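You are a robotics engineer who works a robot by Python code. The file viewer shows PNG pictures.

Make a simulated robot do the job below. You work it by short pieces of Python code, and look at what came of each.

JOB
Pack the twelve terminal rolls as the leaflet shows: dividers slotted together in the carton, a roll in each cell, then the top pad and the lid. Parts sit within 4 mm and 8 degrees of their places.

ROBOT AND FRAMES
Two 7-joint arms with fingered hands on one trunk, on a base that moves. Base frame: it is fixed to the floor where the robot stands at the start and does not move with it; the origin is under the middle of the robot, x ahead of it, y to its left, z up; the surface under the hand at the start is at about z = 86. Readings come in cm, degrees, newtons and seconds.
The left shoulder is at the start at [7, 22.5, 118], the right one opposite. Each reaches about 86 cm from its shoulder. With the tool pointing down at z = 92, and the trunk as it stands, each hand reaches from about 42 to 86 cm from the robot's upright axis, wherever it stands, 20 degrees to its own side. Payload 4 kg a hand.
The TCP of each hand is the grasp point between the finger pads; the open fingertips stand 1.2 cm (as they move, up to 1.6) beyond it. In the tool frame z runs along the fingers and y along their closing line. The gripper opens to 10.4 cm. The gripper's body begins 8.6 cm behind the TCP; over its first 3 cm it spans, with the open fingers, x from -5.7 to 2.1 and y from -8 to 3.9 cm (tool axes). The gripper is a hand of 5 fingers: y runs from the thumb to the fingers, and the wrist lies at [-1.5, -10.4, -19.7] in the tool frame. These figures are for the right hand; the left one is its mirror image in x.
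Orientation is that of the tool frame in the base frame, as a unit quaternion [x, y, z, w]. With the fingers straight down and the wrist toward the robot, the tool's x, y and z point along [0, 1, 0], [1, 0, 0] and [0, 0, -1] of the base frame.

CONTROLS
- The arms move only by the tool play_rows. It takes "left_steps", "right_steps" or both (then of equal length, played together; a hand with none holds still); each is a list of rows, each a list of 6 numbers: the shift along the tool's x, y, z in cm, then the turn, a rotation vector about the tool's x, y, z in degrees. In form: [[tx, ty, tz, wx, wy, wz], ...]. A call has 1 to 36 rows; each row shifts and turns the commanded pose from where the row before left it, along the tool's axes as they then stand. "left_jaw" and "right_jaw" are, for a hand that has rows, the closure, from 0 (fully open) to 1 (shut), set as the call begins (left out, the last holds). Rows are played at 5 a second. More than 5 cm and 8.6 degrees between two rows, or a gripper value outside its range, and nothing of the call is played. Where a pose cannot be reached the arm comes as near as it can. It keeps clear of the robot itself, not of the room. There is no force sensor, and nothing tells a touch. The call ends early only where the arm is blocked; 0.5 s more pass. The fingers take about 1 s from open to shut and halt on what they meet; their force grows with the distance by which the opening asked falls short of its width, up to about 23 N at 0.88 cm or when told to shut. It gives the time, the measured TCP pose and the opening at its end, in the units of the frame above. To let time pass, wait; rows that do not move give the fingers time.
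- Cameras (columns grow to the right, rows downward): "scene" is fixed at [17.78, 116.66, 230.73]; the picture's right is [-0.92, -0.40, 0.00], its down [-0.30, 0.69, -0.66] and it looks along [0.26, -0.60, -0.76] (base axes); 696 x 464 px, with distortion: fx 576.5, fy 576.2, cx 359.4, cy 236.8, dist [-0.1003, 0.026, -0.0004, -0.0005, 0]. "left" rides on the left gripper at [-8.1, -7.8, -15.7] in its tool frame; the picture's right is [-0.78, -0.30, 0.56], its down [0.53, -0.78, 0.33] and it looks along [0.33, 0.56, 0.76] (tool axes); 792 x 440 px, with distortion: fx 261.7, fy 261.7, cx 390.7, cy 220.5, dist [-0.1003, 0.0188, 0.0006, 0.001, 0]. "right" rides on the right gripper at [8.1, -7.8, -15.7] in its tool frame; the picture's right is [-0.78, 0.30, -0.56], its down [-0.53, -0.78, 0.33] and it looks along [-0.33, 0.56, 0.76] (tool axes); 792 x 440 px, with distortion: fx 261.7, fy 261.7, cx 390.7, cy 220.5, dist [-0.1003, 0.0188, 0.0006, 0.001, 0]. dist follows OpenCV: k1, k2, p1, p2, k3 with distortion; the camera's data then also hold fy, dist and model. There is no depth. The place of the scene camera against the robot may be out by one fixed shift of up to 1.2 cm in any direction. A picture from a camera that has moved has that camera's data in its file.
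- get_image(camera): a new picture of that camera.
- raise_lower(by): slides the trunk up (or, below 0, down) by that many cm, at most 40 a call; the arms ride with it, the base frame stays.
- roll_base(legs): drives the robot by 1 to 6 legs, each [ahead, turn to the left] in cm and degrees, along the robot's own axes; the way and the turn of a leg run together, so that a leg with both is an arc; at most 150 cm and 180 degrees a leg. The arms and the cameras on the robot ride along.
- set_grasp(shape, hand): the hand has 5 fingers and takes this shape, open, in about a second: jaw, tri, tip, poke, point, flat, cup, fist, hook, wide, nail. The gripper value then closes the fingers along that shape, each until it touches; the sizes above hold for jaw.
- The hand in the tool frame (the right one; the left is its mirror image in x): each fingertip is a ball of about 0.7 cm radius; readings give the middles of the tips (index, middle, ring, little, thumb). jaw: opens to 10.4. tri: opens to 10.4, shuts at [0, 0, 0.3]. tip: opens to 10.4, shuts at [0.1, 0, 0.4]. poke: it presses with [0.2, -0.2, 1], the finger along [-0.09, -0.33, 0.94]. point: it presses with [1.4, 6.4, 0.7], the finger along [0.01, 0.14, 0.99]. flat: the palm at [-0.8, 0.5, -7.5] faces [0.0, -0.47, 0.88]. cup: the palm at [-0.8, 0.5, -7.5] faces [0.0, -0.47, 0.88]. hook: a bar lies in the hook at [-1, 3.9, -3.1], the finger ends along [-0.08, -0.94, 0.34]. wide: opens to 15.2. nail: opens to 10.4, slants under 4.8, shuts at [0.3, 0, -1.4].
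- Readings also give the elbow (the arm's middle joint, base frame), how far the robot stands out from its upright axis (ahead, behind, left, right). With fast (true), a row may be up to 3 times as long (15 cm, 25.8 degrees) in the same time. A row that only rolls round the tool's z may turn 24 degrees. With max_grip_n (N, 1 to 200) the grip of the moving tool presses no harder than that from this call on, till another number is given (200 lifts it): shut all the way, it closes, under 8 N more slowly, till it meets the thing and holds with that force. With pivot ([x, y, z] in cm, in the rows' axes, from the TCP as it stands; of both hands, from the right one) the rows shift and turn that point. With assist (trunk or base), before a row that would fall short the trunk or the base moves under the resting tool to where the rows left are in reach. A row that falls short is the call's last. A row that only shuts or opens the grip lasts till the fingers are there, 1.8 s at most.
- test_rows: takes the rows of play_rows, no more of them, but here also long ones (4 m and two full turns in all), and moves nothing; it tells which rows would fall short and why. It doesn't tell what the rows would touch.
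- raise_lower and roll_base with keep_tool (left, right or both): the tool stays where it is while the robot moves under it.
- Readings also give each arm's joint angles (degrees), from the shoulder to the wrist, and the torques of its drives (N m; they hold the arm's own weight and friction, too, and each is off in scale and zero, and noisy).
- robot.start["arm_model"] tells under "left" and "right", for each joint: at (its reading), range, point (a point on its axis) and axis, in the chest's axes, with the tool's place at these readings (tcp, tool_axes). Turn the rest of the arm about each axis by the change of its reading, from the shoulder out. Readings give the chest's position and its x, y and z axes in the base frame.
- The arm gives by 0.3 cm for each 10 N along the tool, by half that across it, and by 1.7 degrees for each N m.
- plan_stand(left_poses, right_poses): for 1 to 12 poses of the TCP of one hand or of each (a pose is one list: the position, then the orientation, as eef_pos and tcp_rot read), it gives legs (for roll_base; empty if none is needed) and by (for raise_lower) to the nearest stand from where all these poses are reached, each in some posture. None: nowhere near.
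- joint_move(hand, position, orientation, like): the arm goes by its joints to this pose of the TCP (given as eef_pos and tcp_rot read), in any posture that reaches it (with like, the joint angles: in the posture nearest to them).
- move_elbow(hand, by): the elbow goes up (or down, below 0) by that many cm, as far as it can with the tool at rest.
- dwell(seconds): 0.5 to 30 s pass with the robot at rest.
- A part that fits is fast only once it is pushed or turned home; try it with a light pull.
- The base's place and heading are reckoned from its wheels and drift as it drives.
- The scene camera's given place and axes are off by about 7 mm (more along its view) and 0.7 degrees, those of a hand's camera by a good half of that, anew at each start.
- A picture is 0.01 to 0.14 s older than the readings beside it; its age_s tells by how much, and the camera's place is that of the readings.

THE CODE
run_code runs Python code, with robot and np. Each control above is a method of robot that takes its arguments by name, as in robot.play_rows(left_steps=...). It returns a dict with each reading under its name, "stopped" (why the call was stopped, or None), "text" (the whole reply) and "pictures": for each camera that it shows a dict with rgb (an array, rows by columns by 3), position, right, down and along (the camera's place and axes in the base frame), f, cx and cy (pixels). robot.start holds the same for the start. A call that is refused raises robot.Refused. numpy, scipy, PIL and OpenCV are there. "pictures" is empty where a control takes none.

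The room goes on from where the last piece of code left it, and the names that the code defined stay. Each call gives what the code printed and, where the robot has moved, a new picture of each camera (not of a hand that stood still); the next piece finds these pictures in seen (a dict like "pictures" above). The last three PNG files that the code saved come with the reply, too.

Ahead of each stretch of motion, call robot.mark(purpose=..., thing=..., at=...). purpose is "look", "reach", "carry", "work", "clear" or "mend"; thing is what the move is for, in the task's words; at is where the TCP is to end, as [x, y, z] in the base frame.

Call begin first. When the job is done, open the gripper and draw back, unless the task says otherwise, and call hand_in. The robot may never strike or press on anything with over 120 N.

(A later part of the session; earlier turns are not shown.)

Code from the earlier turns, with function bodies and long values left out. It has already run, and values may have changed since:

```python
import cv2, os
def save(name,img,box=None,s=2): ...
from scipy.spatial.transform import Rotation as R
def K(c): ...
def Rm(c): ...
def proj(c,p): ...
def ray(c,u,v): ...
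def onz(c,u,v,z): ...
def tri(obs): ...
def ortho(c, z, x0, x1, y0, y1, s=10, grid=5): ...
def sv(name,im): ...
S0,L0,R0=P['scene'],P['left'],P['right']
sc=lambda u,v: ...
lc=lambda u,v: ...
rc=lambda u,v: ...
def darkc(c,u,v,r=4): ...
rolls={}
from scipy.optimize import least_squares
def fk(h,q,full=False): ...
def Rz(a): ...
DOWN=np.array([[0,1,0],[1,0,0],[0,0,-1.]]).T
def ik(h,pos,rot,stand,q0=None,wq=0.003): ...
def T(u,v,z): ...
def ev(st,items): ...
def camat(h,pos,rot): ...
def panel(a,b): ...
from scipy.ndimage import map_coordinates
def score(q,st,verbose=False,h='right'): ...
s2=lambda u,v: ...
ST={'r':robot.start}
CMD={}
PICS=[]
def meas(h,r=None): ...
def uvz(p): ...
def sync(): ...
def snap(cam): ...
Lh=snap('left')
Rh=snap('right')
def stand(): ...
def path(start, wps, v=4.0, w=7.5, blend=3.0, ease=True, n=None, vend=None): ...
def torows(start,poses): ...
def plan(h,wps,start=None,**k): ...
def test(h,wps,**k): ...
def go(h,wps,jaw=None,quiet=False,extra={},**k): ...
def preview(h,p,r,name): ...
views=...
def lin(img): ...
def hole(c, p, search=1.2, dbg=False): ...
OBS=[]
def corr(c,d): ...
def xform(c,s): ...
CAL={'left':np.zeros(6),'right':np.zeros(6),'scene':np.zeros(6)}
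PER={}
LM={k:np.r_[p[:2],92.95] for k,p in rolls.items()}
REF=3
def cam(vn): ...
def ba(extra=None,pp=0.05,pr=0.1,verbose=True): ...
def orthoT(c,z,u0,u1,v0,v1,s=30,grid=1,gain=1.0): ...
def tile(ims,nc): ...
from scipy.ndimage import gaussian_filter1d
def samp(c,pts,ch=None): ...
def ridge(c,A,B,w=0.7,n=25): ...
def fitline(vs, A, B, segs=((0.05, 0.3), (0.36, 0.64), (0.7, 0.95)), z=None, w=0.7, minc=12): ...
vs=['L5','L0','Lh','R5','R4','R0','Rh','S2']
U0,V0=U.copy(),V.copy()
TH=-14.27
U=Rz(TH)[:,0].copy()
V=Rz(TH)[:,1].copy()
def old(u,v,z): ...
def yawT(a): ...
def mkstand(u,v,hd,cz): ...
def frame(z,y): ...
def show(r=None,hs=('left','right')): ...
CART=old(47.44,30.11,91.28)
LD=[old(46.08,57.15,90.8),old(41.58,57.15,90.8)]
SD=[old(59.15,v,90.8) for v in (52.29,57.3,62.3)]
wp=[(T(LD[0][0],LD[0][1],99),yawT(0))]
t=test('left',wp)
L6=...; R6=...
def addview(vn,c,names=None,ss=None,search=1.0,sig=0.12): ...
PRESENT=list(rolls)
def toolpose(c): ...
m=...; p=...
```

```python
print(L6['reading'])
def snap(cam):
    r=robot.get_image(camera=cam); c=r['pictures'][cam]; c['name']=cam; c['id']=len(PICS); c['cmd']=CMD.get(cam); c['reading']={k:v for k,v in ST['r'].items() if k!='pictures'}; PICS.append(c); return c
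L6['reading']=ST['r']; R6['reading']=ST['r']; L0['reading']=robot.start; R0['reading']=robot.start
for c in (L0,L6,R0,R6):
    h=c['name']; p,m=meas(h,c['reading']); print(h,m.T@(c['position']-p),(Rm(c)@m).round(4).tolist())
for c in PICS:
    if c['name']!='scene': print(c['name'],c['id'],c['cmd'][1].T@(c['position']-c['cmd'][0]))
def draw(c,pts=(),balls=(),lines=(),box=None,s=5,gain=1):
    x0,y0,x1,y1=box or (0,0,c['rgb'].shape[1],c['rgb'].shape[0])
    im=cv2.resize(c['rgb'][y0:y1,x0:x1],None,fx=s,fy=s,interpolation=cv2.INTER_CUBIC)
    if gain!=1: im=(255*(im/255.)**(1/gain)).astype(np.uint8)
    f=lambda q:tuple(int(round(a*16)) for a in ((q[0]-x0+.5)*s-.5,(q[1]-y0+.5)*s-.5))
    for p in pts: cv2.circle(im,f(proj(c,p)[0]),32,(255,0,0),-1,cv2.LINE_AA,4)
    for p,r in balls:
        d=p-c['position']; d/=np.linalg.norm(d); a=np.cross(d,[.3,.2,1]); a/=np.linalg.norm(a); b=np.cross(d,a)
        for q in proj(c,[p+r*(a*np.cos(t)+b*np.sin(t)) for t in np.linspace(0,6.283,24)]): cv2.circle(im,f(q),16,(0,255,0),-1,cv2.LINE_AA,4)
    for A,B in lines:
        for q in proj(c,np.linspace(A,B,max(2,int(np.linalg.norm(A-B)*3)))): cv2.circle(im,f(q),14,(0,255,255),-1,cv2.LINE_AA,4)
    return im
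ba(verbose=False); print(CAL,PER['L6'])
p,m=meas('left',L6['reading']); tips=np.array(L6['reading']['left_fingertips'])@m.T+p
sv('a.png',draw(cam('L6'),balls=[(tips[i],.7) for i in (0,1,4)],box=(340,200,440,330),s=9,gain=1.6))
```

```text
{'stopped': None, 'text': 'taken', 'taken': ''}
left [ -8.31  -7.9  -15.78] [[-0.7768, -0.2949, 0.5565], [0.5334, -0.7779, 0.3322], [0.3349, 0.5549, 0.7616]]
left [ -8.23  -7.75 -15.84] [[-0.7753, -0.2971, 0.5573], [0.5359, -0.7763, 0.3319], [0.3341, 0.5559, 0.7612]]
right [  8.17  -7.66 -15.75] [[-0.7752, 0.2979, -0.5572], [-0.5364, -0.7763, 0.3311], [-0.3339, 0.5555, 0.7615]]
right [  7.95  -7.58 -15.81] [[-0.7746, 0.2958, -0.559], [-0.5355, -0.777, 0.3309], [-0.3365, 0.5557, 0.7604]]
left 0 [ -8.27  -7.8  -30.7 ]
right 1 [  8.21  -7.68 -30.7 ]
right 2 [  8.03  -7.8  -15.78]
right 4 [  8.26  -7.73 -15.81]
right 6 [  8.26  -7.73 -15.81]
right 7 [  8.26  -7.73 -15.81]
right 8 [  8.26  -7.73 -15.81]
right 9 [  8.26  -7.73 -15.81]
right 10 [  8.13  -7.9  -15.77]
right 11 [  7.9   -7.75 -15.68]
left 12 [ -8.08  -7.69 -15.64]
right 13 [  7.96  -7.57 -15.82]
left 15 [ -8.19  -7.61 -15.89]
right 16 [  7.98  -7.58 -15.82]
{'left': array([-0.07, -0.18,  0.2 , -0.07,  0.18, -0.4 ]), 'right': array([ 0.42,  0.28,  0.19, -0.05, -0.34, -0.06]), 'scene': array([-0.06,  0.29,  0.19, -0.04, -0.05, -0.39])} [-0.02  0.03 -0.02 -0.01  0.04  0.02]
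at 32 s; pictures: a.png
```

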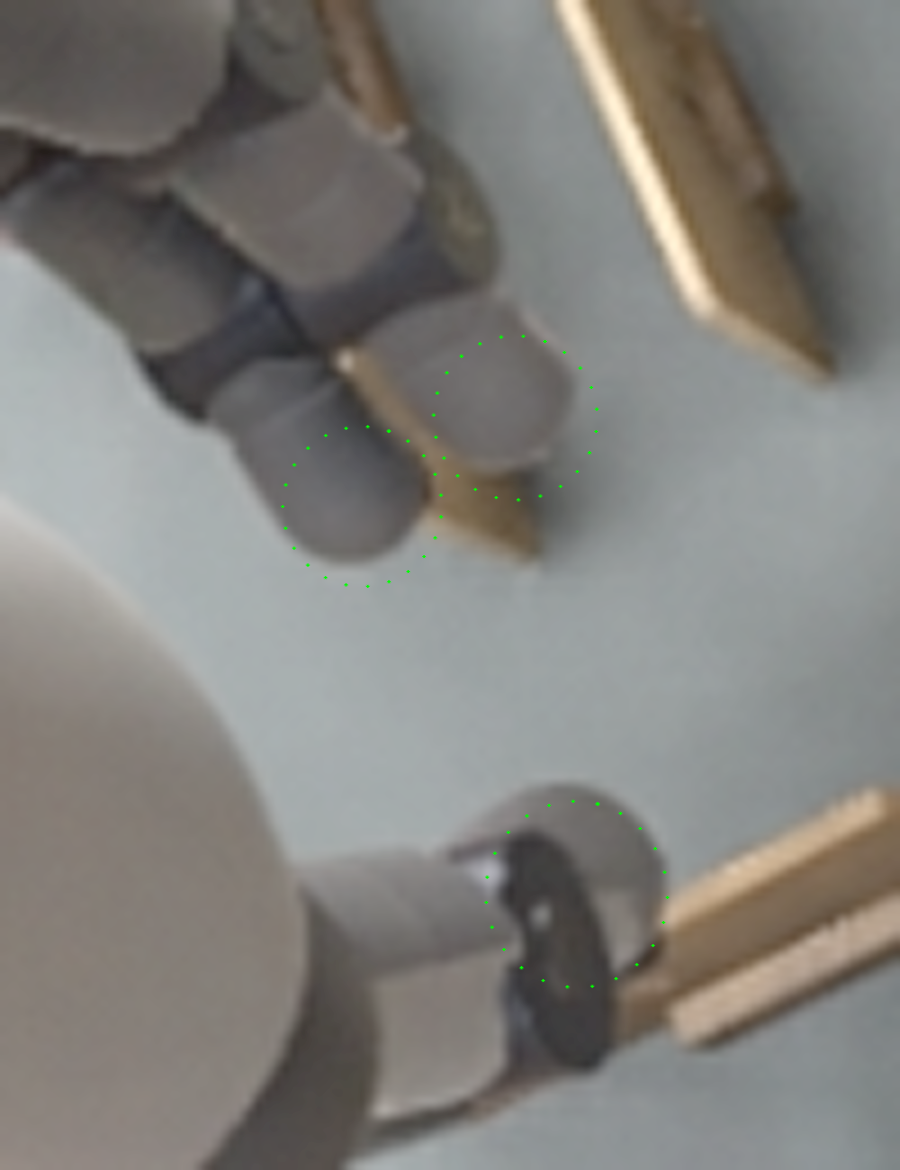

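```python
ML=np.array([[-0.7757,-0.2967,0.5570],[0.5354,-0.7768,0.3315],[0.3343,0.5555,0.7614]])
u_,s_,vt_=np.linalg.svd(ML); ML=u_@vt_
MR=ML*np.array([[1,-1,-1],[-1,1,1],[-1,1,1]])
MOUNT={'left':(np.array([-8.12,-7.76,-15.73]),ML),'right':(np.array([8.12,-7.76,-15.73]),MR)}
def mounted(h,p,m,base=None):
    c=dict(base or (L0 if h=='left' else R0)); o,M=MOUNT[h]; c['position']=p+m@o; c['right'],c['down'],c['along']=M@m.T; return c
def fuse(c,usecmd=True):
    if c.get('fused') or c['name']=='scene': return c
    h=c['name']; o,M=MOUNT[h]; u,s,vt=np.linalg.svd(Rm(c).T@M); Rt=u@vt
    est=[(c['position']-Rt@o,Rt)]
    if h+'_eef_pos' in c.get('reading',{}):
        e=meas(h,c['reading'])
        if np.linalg.norm(e[0]-est[0][0])<.45: est.append(e)
    if usecmd and c.get('cmd') is not None and np.linalg.norm(c['cmd'][0]-np.mean([e[0] for e in est],0))<.3: est.append(c['cmd'])
    p=np.mean([e[0] for e in est],0); m=R.from_matrix([e[1] for e in est]).mean().as_matrix()
    c['raw']=est; c['tool']=(p,m); c.update({k:v for k,v in mounted(h,p,m,c).items() if k in('position','right','down','along')}); c['fused']=True; return c
for c in (Lh,Rh): c['cmd']=None
for vn,(c,ss) in views.items(): fuse(c)
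_snap=snap
def snap(cam): return fuse(_snap(cam))
def toolcam(h,rgb=None):
    c=corr(mounted(h,np.zeros(3),np.eye(3)),CAL[h])
    if rgb is not None: c['rgb']=rgb
    return c
z2=lambda x,y,box,s:(box[0]+(x+.5)/s-.5,box[1]+(y+.5)/s-.5)
tp=np.array(L6['reading']['left_fingertips']); bx=(340,200)
TIPOBS=[('left',tp[0],z2(494,389,bx,9),1.0),('left',tp[1],z2(353,485,bx,9),1.0),('left',tp[4],z2(567,885,bx,9),1.2)]
def tipres(): return np.concatenate([(proj(toolcam(h),p)[0]-o)/s for h,p,o,s in TIPOBS])
ba(tipres,pp=0.045,pr=0.08); print(tipres())
sv('a.png',orthoT(cam('L6'),90.8,39,50,45,68,60,1))
```

```text
left [ 0.03 -0.07  0.18 -0.06  0.16 -0.42] sd [0.05 0.06 0.19 0.08 0.07 0.08]
right [ 0.34  0.3   0.2  -0.02 -0.31 -0.05] sd [0.12 0.07 0.15 0.07 0.07 0.07]
scene [ 0.16  0.49  0.24 -0.02 -0.09 -0.41] sd [0.35 0.29 0.31 0.08 0.11 0.1 ]
{0: array([0.07, 0.04, 0.43]), 1: array([-0.07,  0.1 ,  0.93]), 2: array([0.09, 0.02, 0.52])}
S0 None P1:0.0 W1:0.1 Y1:0.1 W2:0.0 Y2:0.0 W3:0.1 P2:0.1 Y4:0.0 P3:0.0 W4:0.1 P4:0.1
S2 None P1:0.0 W1:0.0 Y1:0.1 W2:0.1 Y2:0.0 W3:0.0 P2:0.1 Y4:0.0 P3:0.0 W4:0.1 P4:0.1
L0 [ 0.   -0.02 -0.01 -0.04 -0.   -0.01] P1:0.1 W1:0.0 Y1:0.0 W2:0.1 Y2:0.0 Y3:0.0 W3:0.0 P2:0.0 Y4:0.0 P3:0.0
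R0 [-0.01 -0.02 -0.01  0.06  0.01  0.02] W1:0.0 Y1:0.0 W2:0.0 Y2:0.0 Y3:0.1 W3:0.0 P2:0.1 Y4:0.0 P3:0.0 W4:0.0
Lh [-0.02  0.01  0.01  0.05 -0.06  0.03] P1:0.0 W1:0.0 Y1:0.1 W2:0.1 Y2:0.0 Y3:0.1 W3:0.1 P2:0.0 Y4:0.0 P3:0.0 W4:0.1 P4:0.0
Rh [ 0.06  0.02 -0.04  0.02 -0.    0.  ] W1:0.1 Y1:0.0 W2:0.1 Y2:0.1 Y3:0.0 W3:0.0 P2:0.1 Y4:0.0 P3:0.0 W4:0.1 P4:0.0
R1 [ 0.02  0.    0.   -0.02  0.05 -0.03] W1:0.0 Y1:0.0
R2 [-0.02 -0.01  0.03  0.03 -0.12 -0.08] P2:0.1 Y4:0.0 W4:0.1 P4:0.0
R3 [-0.03  0.02  0.01 -0.04 -0.03  0.06] P1:0.1 W1:0.0 Y1:0.1 W2:0.0
R4 [-0.01  0.01  0.02 -0.02  0.   -0.02] W1:0.0 Y1:0.0 W2:0.0 Y2:0.0 Y3:0.0 W3:0.0
L5 [ 0.04 -0.01  0.04 -0.05  0.01 -0.09] W1:0.1 Y1:0.0 W2:0.0 Y2:0.0 Y3:0.0 W3:0.1 P2:0.1 Y4:0.1 P3:0.1 W4:0.1 P4:0.1
R5 [ 0.02 -0.01 -0.   -0.02  0.05  0.03] W1:0.0 Y1:0.0 W2:0.0 Y2:0.0 Y3:0.0 W3:0.0 P3:0.0
L6 [-0.03  0.02 -0.05  0.04  0.03  0.04] W1:0.1 Y1:0.1 W2:0.1
P1 [63.45 66.26 92.76] [0.13 0.1  0.17]
P2 [90.66 12.83 92.76] [0.12 0.09 0.17]
P3 [80.28  2.03 92.76] [0.12 0.09 0.17]
P4 [80.16 -8.22 92.76] [0.13 0.1  0.17]
W1 [63.91 43.43 92.77] [0.11 0.08 0.17]
W2 [60.72 30.65 92.75] [0.1  0.08 0.17]
W3 [81.03 12.89 92.76] [0.11 0.09 0.17]
W4 [87.48 -1.23 92.77] [0.13 0.1  0.17]
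Y1 [53.97 44.55 92.76] [0.11 0.08 0.17]
Y2 [79.25 19.45 92.77] [0.11 0.09 0.17]
Y3 [87.12 20.36 92.76] [0.12 0.09 0.17]
Y4 [88.84  6.25 92.76] [0.12 0.1  0.17]
[ 1.24  0.78 -0.18  0.06 -0.18 -1.08]
at 32 s; pictures: a.png
```

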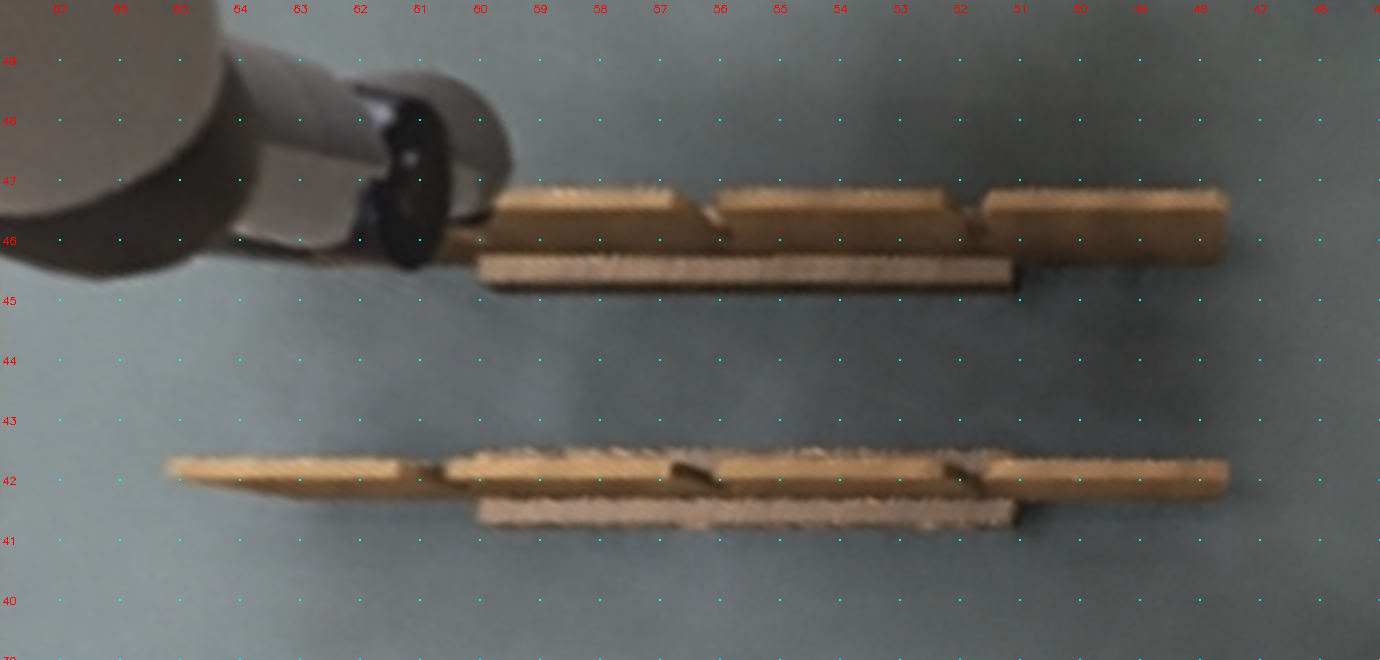

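```python
def grip(h,jaw,n=None,rows=1,quiet=False):
    a={h+'_steps':[[0.]*6]*rows,h+'_jaw':float(jaw)}
    if n is not None: a['max_grip_n']=n
    r=robot.play_rows(**a); ST['r']=r
    if not quiet or r['stopped']: show(r,(h,))
    return r
g=T(46.68,58.3,90.15)
robot.mark(purpose='reach',thing='first long divider',at=g.tolist())
go('left',[(g+[0,0,3],yawT(0),3),(g,yawT(0),1.5)],jaw=0.83,blend=1)
L7=snap('left')
grip('left',1,7)
L8=snap('left')
sv('a.png',tile([draw(L7,box=(300,150,660,380),s=4),draw(L8,box=(300,150,660,380),s=4)],1))
```

```text
t 33.5 stopped None base [9.15, 16.99, -15.0] chest [9.37, 17.1, 132.84]
  left uvz [46.52 58.45 90.01] err [-0.16  0.15 -0.14] [ 0.14  0.18 -0.11] w 1.75 q [ 24.  84. -66. 114.  21. -32.  70.] elb [ 15.  74. 128.]
   tips [[-0.87, 1.57, 0.35], [0.94, 1.55, 0.37], [2.52, -0.72, -5.59], [3.58, -0.8, -6.21], [0.05, -1.55, 0.25]]
t 35.0 stopped None base [9.15, 16.99, -15.0] chest [9.38, 17.1, 132.84]
  left uvz [46.53 58.46 90.02] err [-0.15  0.16 -0.13] [ 0.23  0.11 -0.11] w 0.1 q [ 24.  84. -66. 114.  21. -32.  70.] elb [ 15.  74. 128.]
   tips [[-0.89, 0.62, 0.34], [0.86, 0.52, 0.43], [2.48, -0.66, -5.99], [3.61, -0.82, -6.61], [-0.04, -0.84, 0.32]]
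at 35 s; pictures: scene, left, a.png
```

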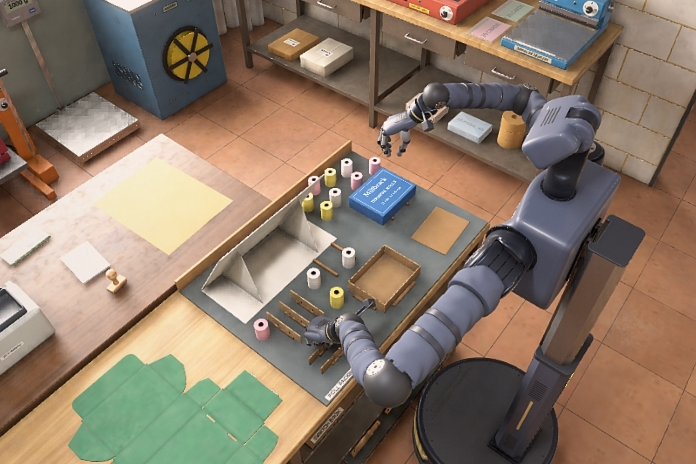

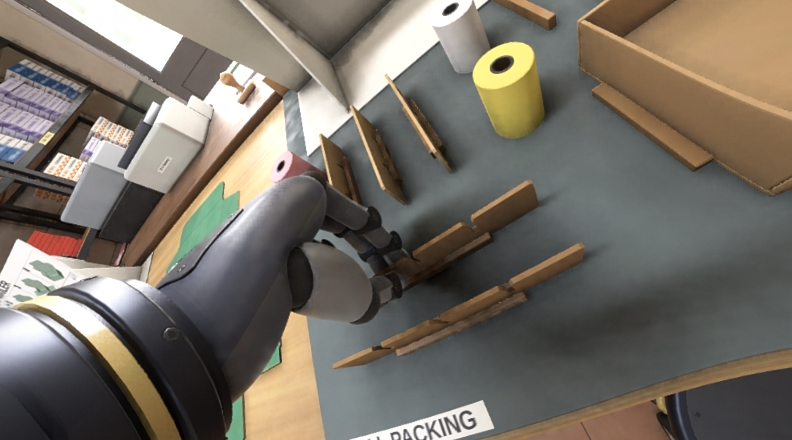

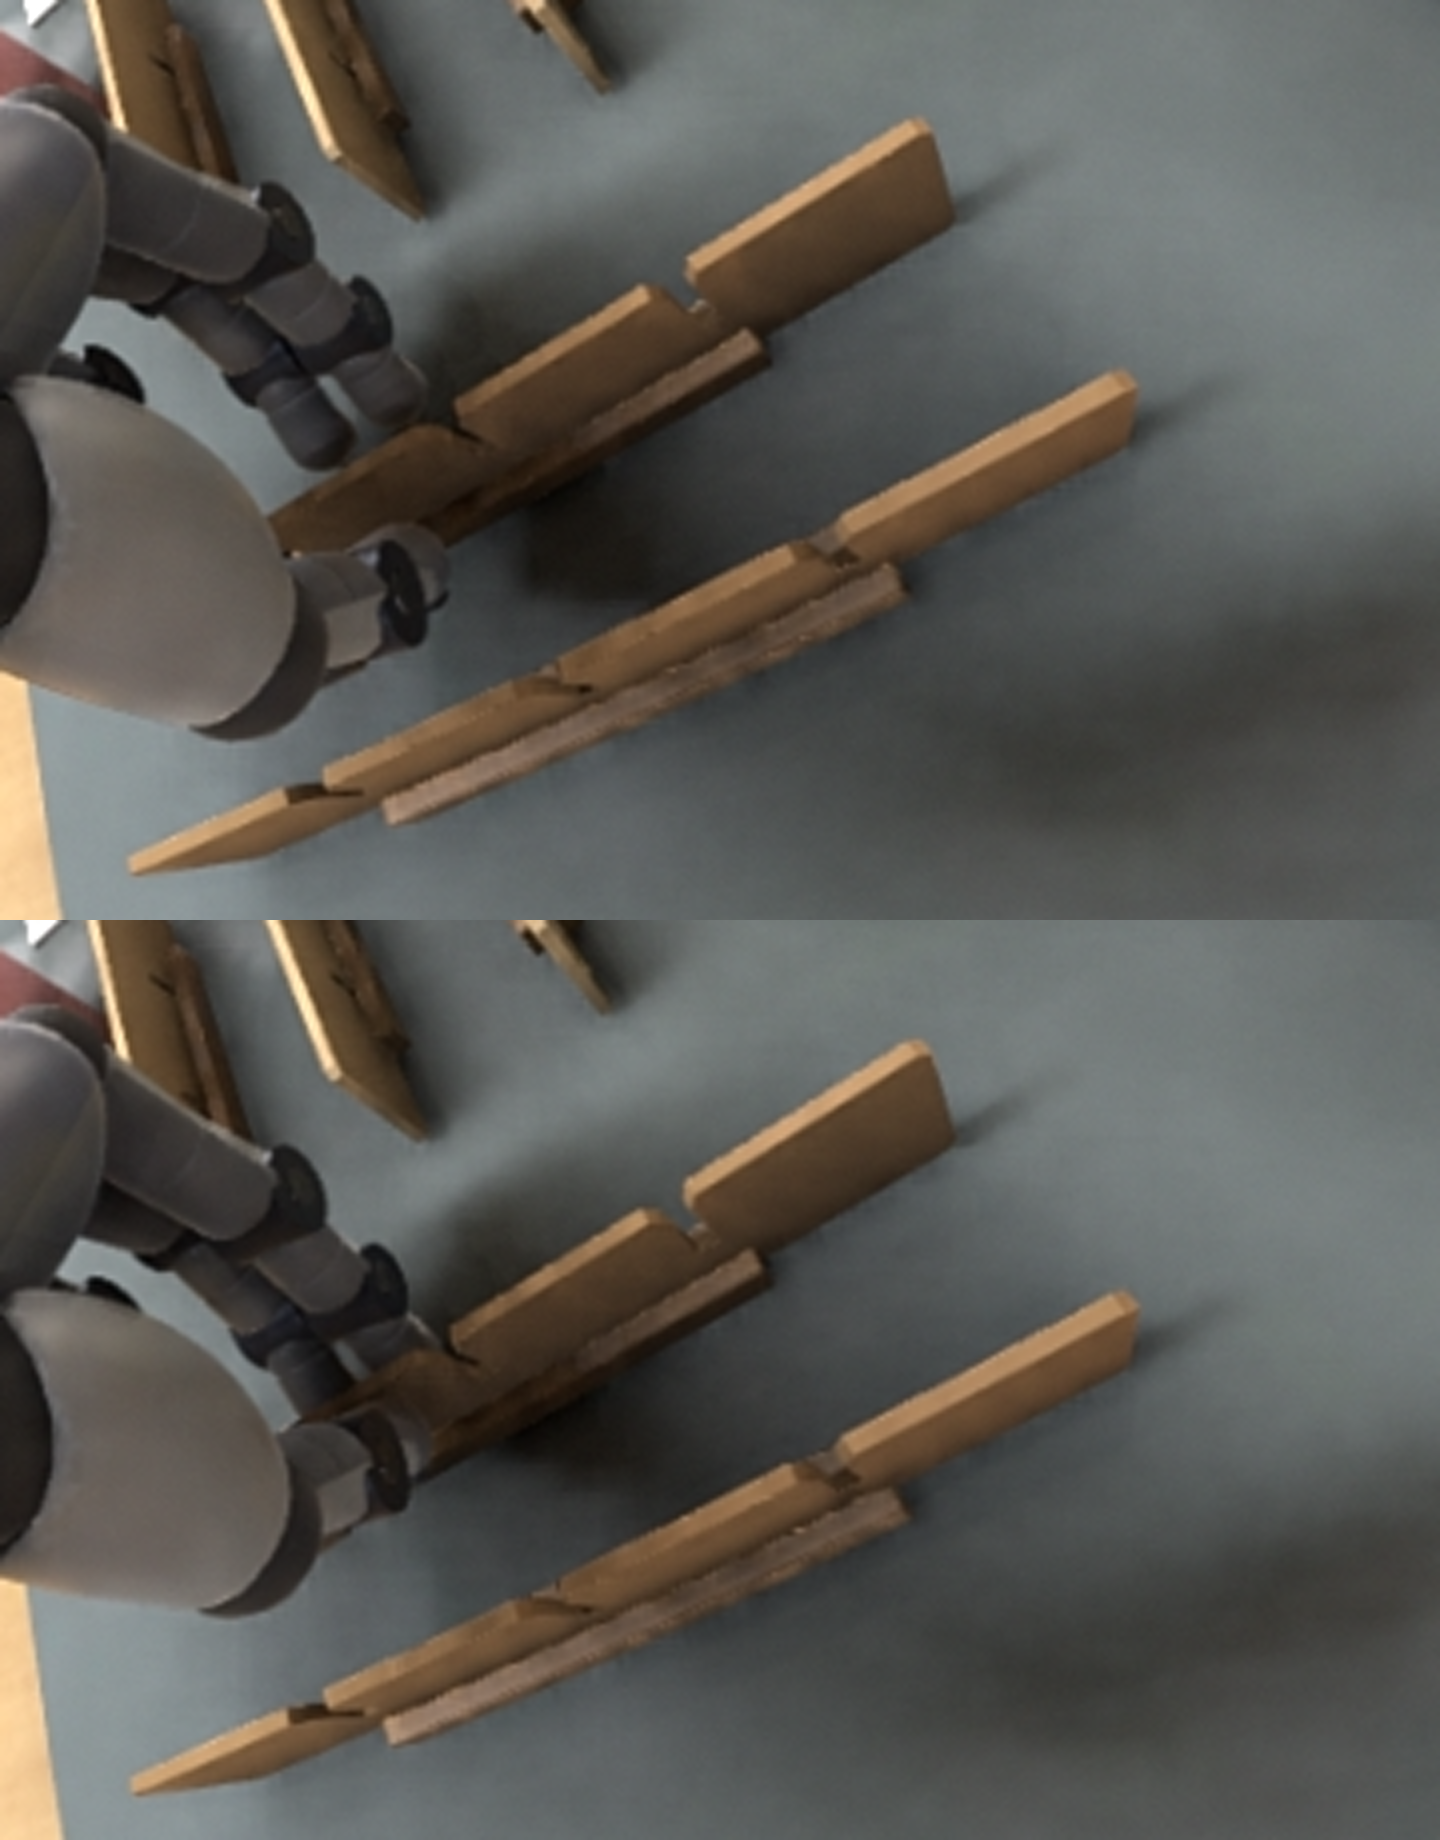

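```python
print(addview('L7',L7),addview('L8',L8)); ba(tipres,pp=0.045,pr=0.08,verbose=False); print(CAL,PER['L7'],PER['L8'])
vs=['L5','L0','Lh','R5','R4','R0','Rh','L6']
a=fitline(vs,(54.6,20.4,91.3),(54.6,38.6,91.3)); b=fitline(vs,(40.9,20.4,91.3),(40.9,38.6,91.3))
c=fitline(vs,(40.9,20.3,91.3),(54.6,20.3,91.3)); d=fitline(vs,(40.9,38.5,91.3),(54.6,38.5,91.3))
CART=np.array([(a[0][0]+b[0][0])/2,(c[0][1]+d[0][1])/2,91.3]); print(CART)
h1=T(CART[0]+2.28+.1,CART[1]+1.9,95.6)
robot.mark(purpose='carry',thing='first long divider',at=(h1-[0,0,5.2]).tolist())
go('left',[(g+[0,0,2.0],yawT(0),1.2),(g+[0,0,6.5],yawT(0),2.5),(h1+[0,0,1.2]+3*V,yawT(0)),(h1,yawT(0),2)],blend=3)
L9=snap('left'); R9=snap('right')
sv('a.png',draw(L9,box=(300,100,720,400),s=3.5)); sv('b.png',draw(R9,box=(20,100,240,320),s=5))
```

```text
['P1', 'Y1'] ['P1', 'Y1']
{'left': array([ 0.01, -0.07,  0.19, -0.09,  0.16, -0.43]), 'right': array([ 0.33,  0.3 ,  0.21, -0.02, -0.32, -0.06]), 'scene': array([ 0.1 ,  0.56,  0.11, -0.01, -0.08, -0.41])} [-0.01 -0.   -0.02  0.01 -0.02 -0.01] [-0.02 -0.02 -0.02  0.02 -0.02 -0.03]
  mid [54.51 29.5  91.21] ang 90.06 L5:-0.01 L5:-0.00 L5:0.00 L0:-0.01 L0:0.00 L0:0.01 Lh:-0.01 Lh:-0.03 Lh:-0.00 R5:0.01 R5:0.02 R5:-0.02 R4:0.01 R4:0.02 R4:0.00 R0:-0.01 R0:-0.01 R0:0.00 Rh:0.02 Rh:0.01 Rh:-0.01 L6:0.00 L6:0.01
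  mid [40.87 29.5  90.84] ang 90.13 L5:-0.02 L5:0.05 L5:0.04 L0:-0.01 L0:0.02 L0:0.01 Lh:-0.02 Lh:0.01 Lh:-0.02 R5:0.06 R5:0.09 R5:0.00 R4:-0.03 R4:-0.05 R4:-0.10 R0:0.01 Rh:0.01 Rh:0.00 Rh:-0.03
  mid [47.75 20.37 91.23] ang 0.11 L5:-0.01 L5:0.00 L5:-0.01 L0:-0.01 L0:-0.01 L0:0.00 Lh:0.00 Lh:0.01 Lh:0.00 R5:0.04 R5:0.03 R5:0.04 R4:0.00 R4:-0.01 R4:-0.00 R0:0.00 R0:-0.01 R0:-0.00 Rh:-0.01 Rh:-0.02 Rh:-0.01
  mid [47.75 38.58 91.23] ang 0.04 L5:0.01 L5:-0.03 L5:-0.00 L0:-0.01 L0:-0.00 L0:0.00 Lh:-0.02 Lh:-0.04 Lh:-0.01 R5:0.03 R5:0.01 R5:0.02 R4:-0.01 R4:-0.01 R4:-0.00 R0:-0.01 Rh:0.01 Rh:0.01 Rh:0.01 L6:0.01 L6:0.01 L6:0.01
[47.69 29.47 91.3 ]
t 38.0 stopped None base [9.15, 16.99, -15.0] chest [9.26, 17.14, 133.2]
  left uvz [50.22 31.46 95.59] err [ 0.14  0.09 -0.01] [ 0.    0.   -0.11] w 0.11 q [ 37.  42. -66. 123.  15. -84.  71.] elb [ 28.  62. 113.]
   tips [[-0.89, 0.62, 0.34], [0.86, 0.52, 0.43], [2.49, -0.46, -6.54], [3.74, -0.51, -7.1], [-0.07, -0.84, 0.16]]
at 38 s; pictures: scene, left, a.png, b.png
```

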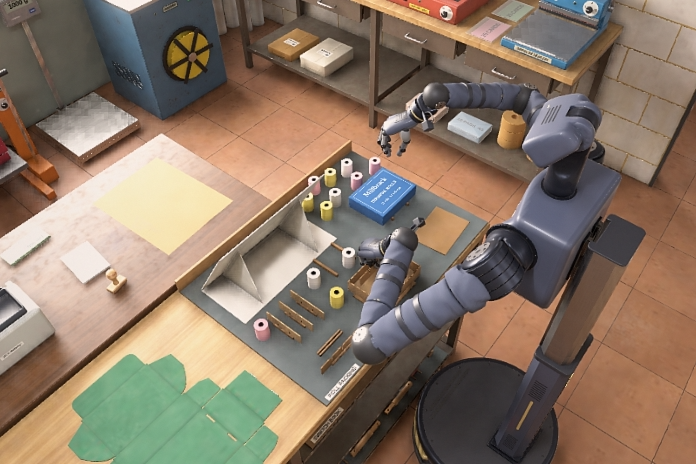

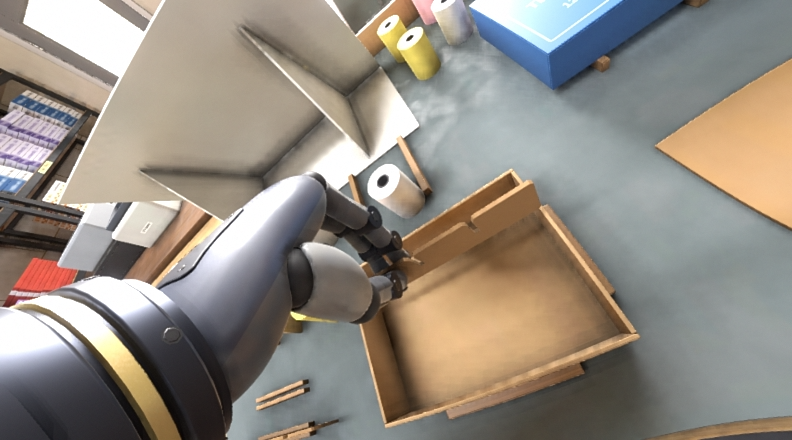

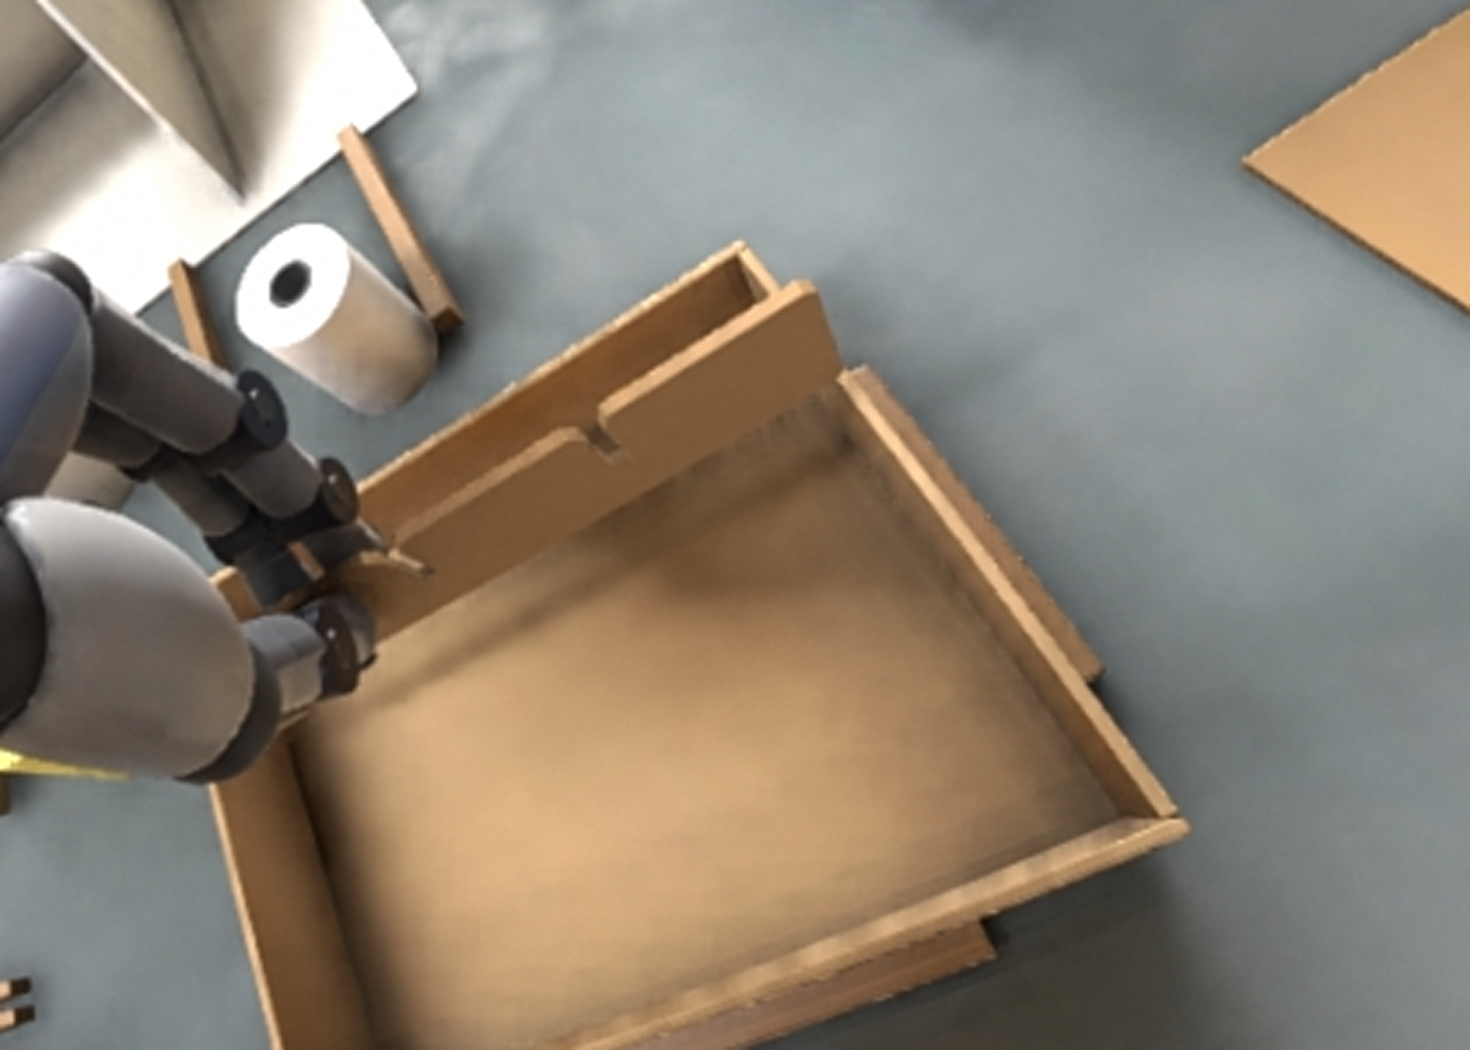

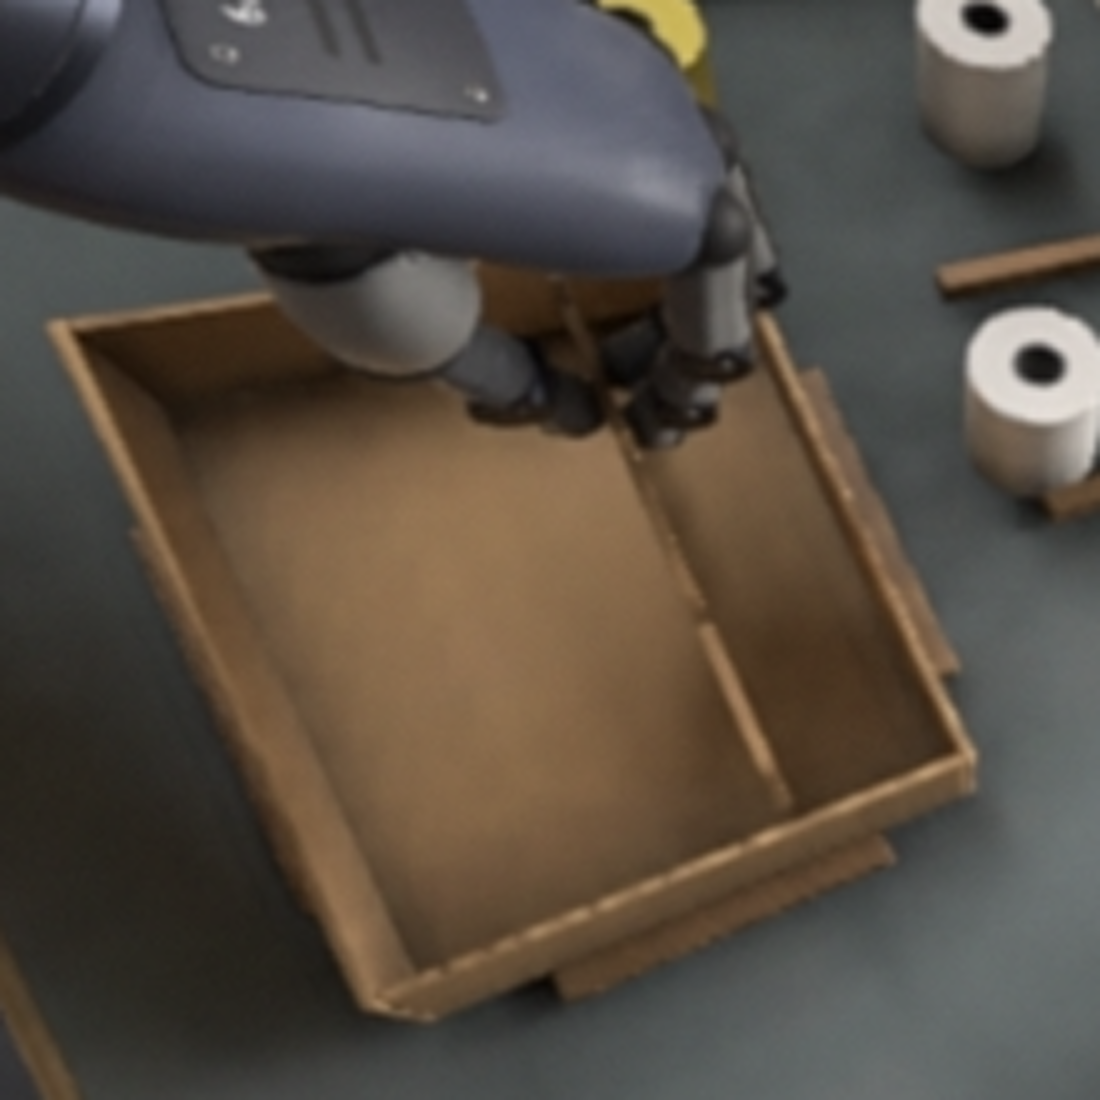

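```python
def pose6(x):  # uvz + rotation vector (deg) in bench axes -> base frame
    return T(*x[:3]),Rz(TH)@R.from_rotvec(np.radians(x[3:6])).as_matrix()
def edgefind(c,Pm,Dm,pol,sr):
    uv=proj(c,Pm); t=proj(c,Pm+Dm*.05)-uv; t/=np.linalg.norm(t,axis=1)[:,None]+1e-9; n=np.c_[-t[:,1],t[:,0]]
    o=np.arange(-sr-1,sr+1.01,.25); im=c['rgb'].astype(np.float32)
    XY=uv[:,None,None]+o[None,:,None,None]*n[:,None,None]+np.array([-1.5,-.75,0,.75,1.5])[None,None,:,None]*t[:,None,None]
    g=cv2.remap(im,XY[...,0].reshape(len(uv),-1).astype(np.float32),XY[...,1].reshape(len(uv),-1).astype(np.float32),cv2.INTER_CUBIC).reshape(len(uv),len(o),5,3).mean(2)
    d=gaussian_filter1d(g,1.6,axis=1,order=1,mode='nearest')*4
    m=np.linalg.norm(d,axis=2)
    if pol is not None:
        sg=np.sign(((proj(c,Pm+pol*.05)-uv)*n).sum(1)); has=np.linalg.norm(pol,axis=1)>0
        m=np.where(has[:,None]&(d[...,0]*sg[:,None]<0),0,m)
    mm=m*np.exp(-(o/(sr*1.3))**2/2)
    pk=(m[:,1:-1]>=m[:,:-2])&(m[:,1:-1]>=m[:,2:])&(np.abs(o[1:-1])<=sr); k=np.argmax(mm[:,1:-1]*pk,1)+1; i=np.arange(len(uv))
    den=m[i,k-1]-2*m[i,k]+m[i,k+1]; sub=np.where(den<0,.5*(m[i,k-1]-m[i,k+1])/np.minimum(den,-1e-6),0)
    H,W=im.shape[:2]; ok=pk[i,k-1]&(m[i,k]>5)&(uv[:,0]>5)&(uv[:,0]<W-5)&(uv[:,1]>5)&(uv[:,1]<H-5)
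    if c.get('mask') is not None: ok&=c['mask'][np.clip(uv[:,1],0,H-1).astype(int),np.clip(uv[:,0],0,W-1).astype(int)]==0
    return uv+n*(o[k]+.25*sub)[:,None],n,ok,m[i,k]
def sampleE(E,step=.3,cnt=None):
    Pm=[];Dm=[];Pl=[];cn=[]
    for j,e in enumerate(E):
        A,B=np.array(e[0],float),np.array(e[1],float); L=np.linalg.norm(B-A); n=cnt[j] if cnt else max(1,int(L/step)); cn.append(n)
        Pm.append(A+((np.arange(n)+.5)/n)[:,None]*(B-A)); Dm.append(np.tile((B-A)/L,(n,1))); Pl.append(np.tile(np.array(e[2],float) if len(e)>2 else np.zeros(3),(n,1)))
    return np.vstack(Pm),np.vstack(Dm),np.vstack(Pl),cn
def efit(model,cams,x0,sig,srs=(3,2,1.5,1.2),step=.3,verbose=True):
    # model(x,i) -> list of edges (A,B[,bright side]) in the base frame for camera i
    x0=np.array(x0,float); sig=np.array(sig,float); x=x0.copy()
    for sr in srs:
        dat=[]
        for i,c in enumerate(cams):
            Pm,Dm,Pl,cn=sampleE(model(x,i),step); q,n,ok,m=edgefind(c,Pm,Dm,Pl,sr); dat.append((q,n,ok,cn,np.clip(m/15,.3,1)))
        def f(y):
            xx=x0+y*sig
            return np.concatenate([(((proj(c,sampleE(model(xx,i),cnt=d[3])[0])-d[0])*d[1]).sum(1)*d[4])[d[2]]/.3 for i,(c,d) in enumerate(zip(cams,dat))]+[y*.5 for _ in range(4)])
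        s=least_squares(f,(x-x0)/sig,loss='cauchy',f_scale=1.0,diff_step=None,max_nfev=20); x=x0+s.x*sig
    sd=np.sqrt(np.abs(np.diag(np.linalg.pinv(s.jac.T@s.jac))))*sig; r=s.fun[:-4*len(x)]*.3
    if verbose: print(' x',x.round(2).tolist(),'\n sd',sd.round(2).tolist(),'n',len(r),'med px %.2f'%np.median(np.abs(r)),'inl %.2f'%np.mean(np.abs(r)<.6))
    return x
def place(E,p,m): return [(p+m@np.array(e[0],float),p+m@np.array(e[1],float))+((m@np.array(e[2],float),) if len(e)>2 else ()) for e in E]
def longE(cl,L=17.7,H=3.8,t=.3,pit=4.56,vmax=9,bottom=((-8.5,8.5),)):
    # local: x across (u), y along (v), z up from the top edge; cl camera in local frame
    s=-1 if cl[0]<0 else 1; E=[]; b=[-L/2,-pit,0,pit,L/2]
    for i in range(4):
        a0,a1=b[i]+.55,min(b[i+1]-.55,vmax)
        if a1>a0+.3: E+=[((-s*t/2,a0,0),(-s*t/2,a1,0)),((s*t/2,a0,0),(s*t/2,a1,0),(-s,0,0))]
    for a0,a1 in bottom:
        if min(a1,vmax)>a0: E.append(((s*t/2,a0,-H),(s*t/2,min(a1,vmax),-H)))
    for e in (-1,1):
        if e*L/2<vmax:
            sx=-s if (cl[1]-e*L/2)*e>0 else s
            E.append(((sx*t/2,e*L/2,-.5),(sx*t/2,e*L/2,-H+.4)))
    return E
def cartE(cl,W=13.95,L=18.5,H=4.25,t=.3,sides='FNRL'):
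    E=[]
    for nm,ax,sg in (('F',0,1),('N',0,-1),('R',1,-1),('L',1,1)):
        if nm not in sides: continue
        hw=(W,L)[ax]/2; hl=(L,W)[ax]/2-.5; n=np.zeros(3); n[ax]=sg; d=np.zeros(3); d[1-ax]=1
        E.append((n*hw-d*hl,n*hw+d*hl,-n)); E.append((n*(hw-t)-d*hl,n*(hw-t)+d*hl,n))
    return E
def loc(c,p,m): return m.T@(c['position']-p)
def handmask(c,poly=None):
    mk=np.zeros((440,792),np.uint8)
    cv2.fillPoly(mk,[np.array(poly or [(0,295),(100,272),(200,236),(268,178),(320,168),(385,205),(422,250),(412,295),(365,328),(300,322),(245,390),(225,440),(0,440)])],1)
    c['mask']=mk if c['name']=='left' else mk[:,::-1].copy(); return c
# static fit of both dividers in their holders -> dimensions
cs=[cam('L6'),handmask(cam('L7'))]
def md(x,i):
    E=[]
    for k in (0,1):
        p,m=pose6([x[k],x[2+k],x[4],0,0,x[5]]); E+=place(longE(loc(cs[i],p,m),x[6],x[7],x[8],vmax=(0,9)[k],bottom=((-8.5,-5.3),)),p,m)
    return E
xs=efit(md,cs,[46.68,42.19,56.4,56.4,90.8,0,17.7,3.8,.3],[.2,.2,.2,.2,.2,.5,.2,.2,.05])
sv('a.png',draw(cs[1],lines=[e[:2] for e in md(xs,1)],box=(320,160,600,380),s=5))
print(addview('L9',L9),addview('R9',R9)); ba(tipres,pp=0.045,pr=0.08,verbose=False); print(CAL,PER['L9'],PER['R9'])
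cs2=[cam(v) for v in ('L6','L5','R5','L0','R0','R4')]+[handmask(cam('L9'))]
def mc(x,i):
    p,m=pose6([x[0],x[1],x[2],0,0,x[3]]); return place(cartE(None,x[4],x[5],t=x[6]),p,m)
xc=efit(mc,cs2,[47.69,29.47,91.23,0,13.95,18.5,.3],[.2,.2,.2,.5,.2,.2,.05],step=.5)
sv('b.png',draw(cs2[-1],lines=[e[:2] for e in mc(xc,0)],box=(340,150,660,440),s=4.5))
```

```text
x [46.7, 42.17, 56.5, 56.5, 90.65, -0.02, 17.86, 3.76, 0.31] 
 sd [0.01, 0.0, 0.02, 0.02, 0.02, 0.02, 0.05, 0.02, 0.0] n 339 med px 0.09 inl 0.99
['W2', 'Y2', 'Y3'] ['W1', 'W2', 'Y2', 'Y3', 'W3', 'P3']
{'left': array([ 0.02, -0.07,  0.14, -0.07,  0.15, -0.44]), 'right': array([ 0.36,  0.3 ,  0.19, -0.02, -0.31, -0.04]), 'scene': array([ 0.13,  0.53,  0.11, -0.02, -0.08, -0.41])} [ 0.01 -0.02 -0.02  0.05  0.01 -0.03] [ 0.02 -0.01  0.01 -0.01  0.07  0.04]
 x [47.64, 29.46, 91.27, 0.05, 13.95, 18.5, 0.29] 
 sd [0.0, 0.0, 0.0, 0.02, 0.0, 0.01, 0.0] n 1390 med px 0.13 inl 0.96
at 38 s; pictures: a.png, b.png
```

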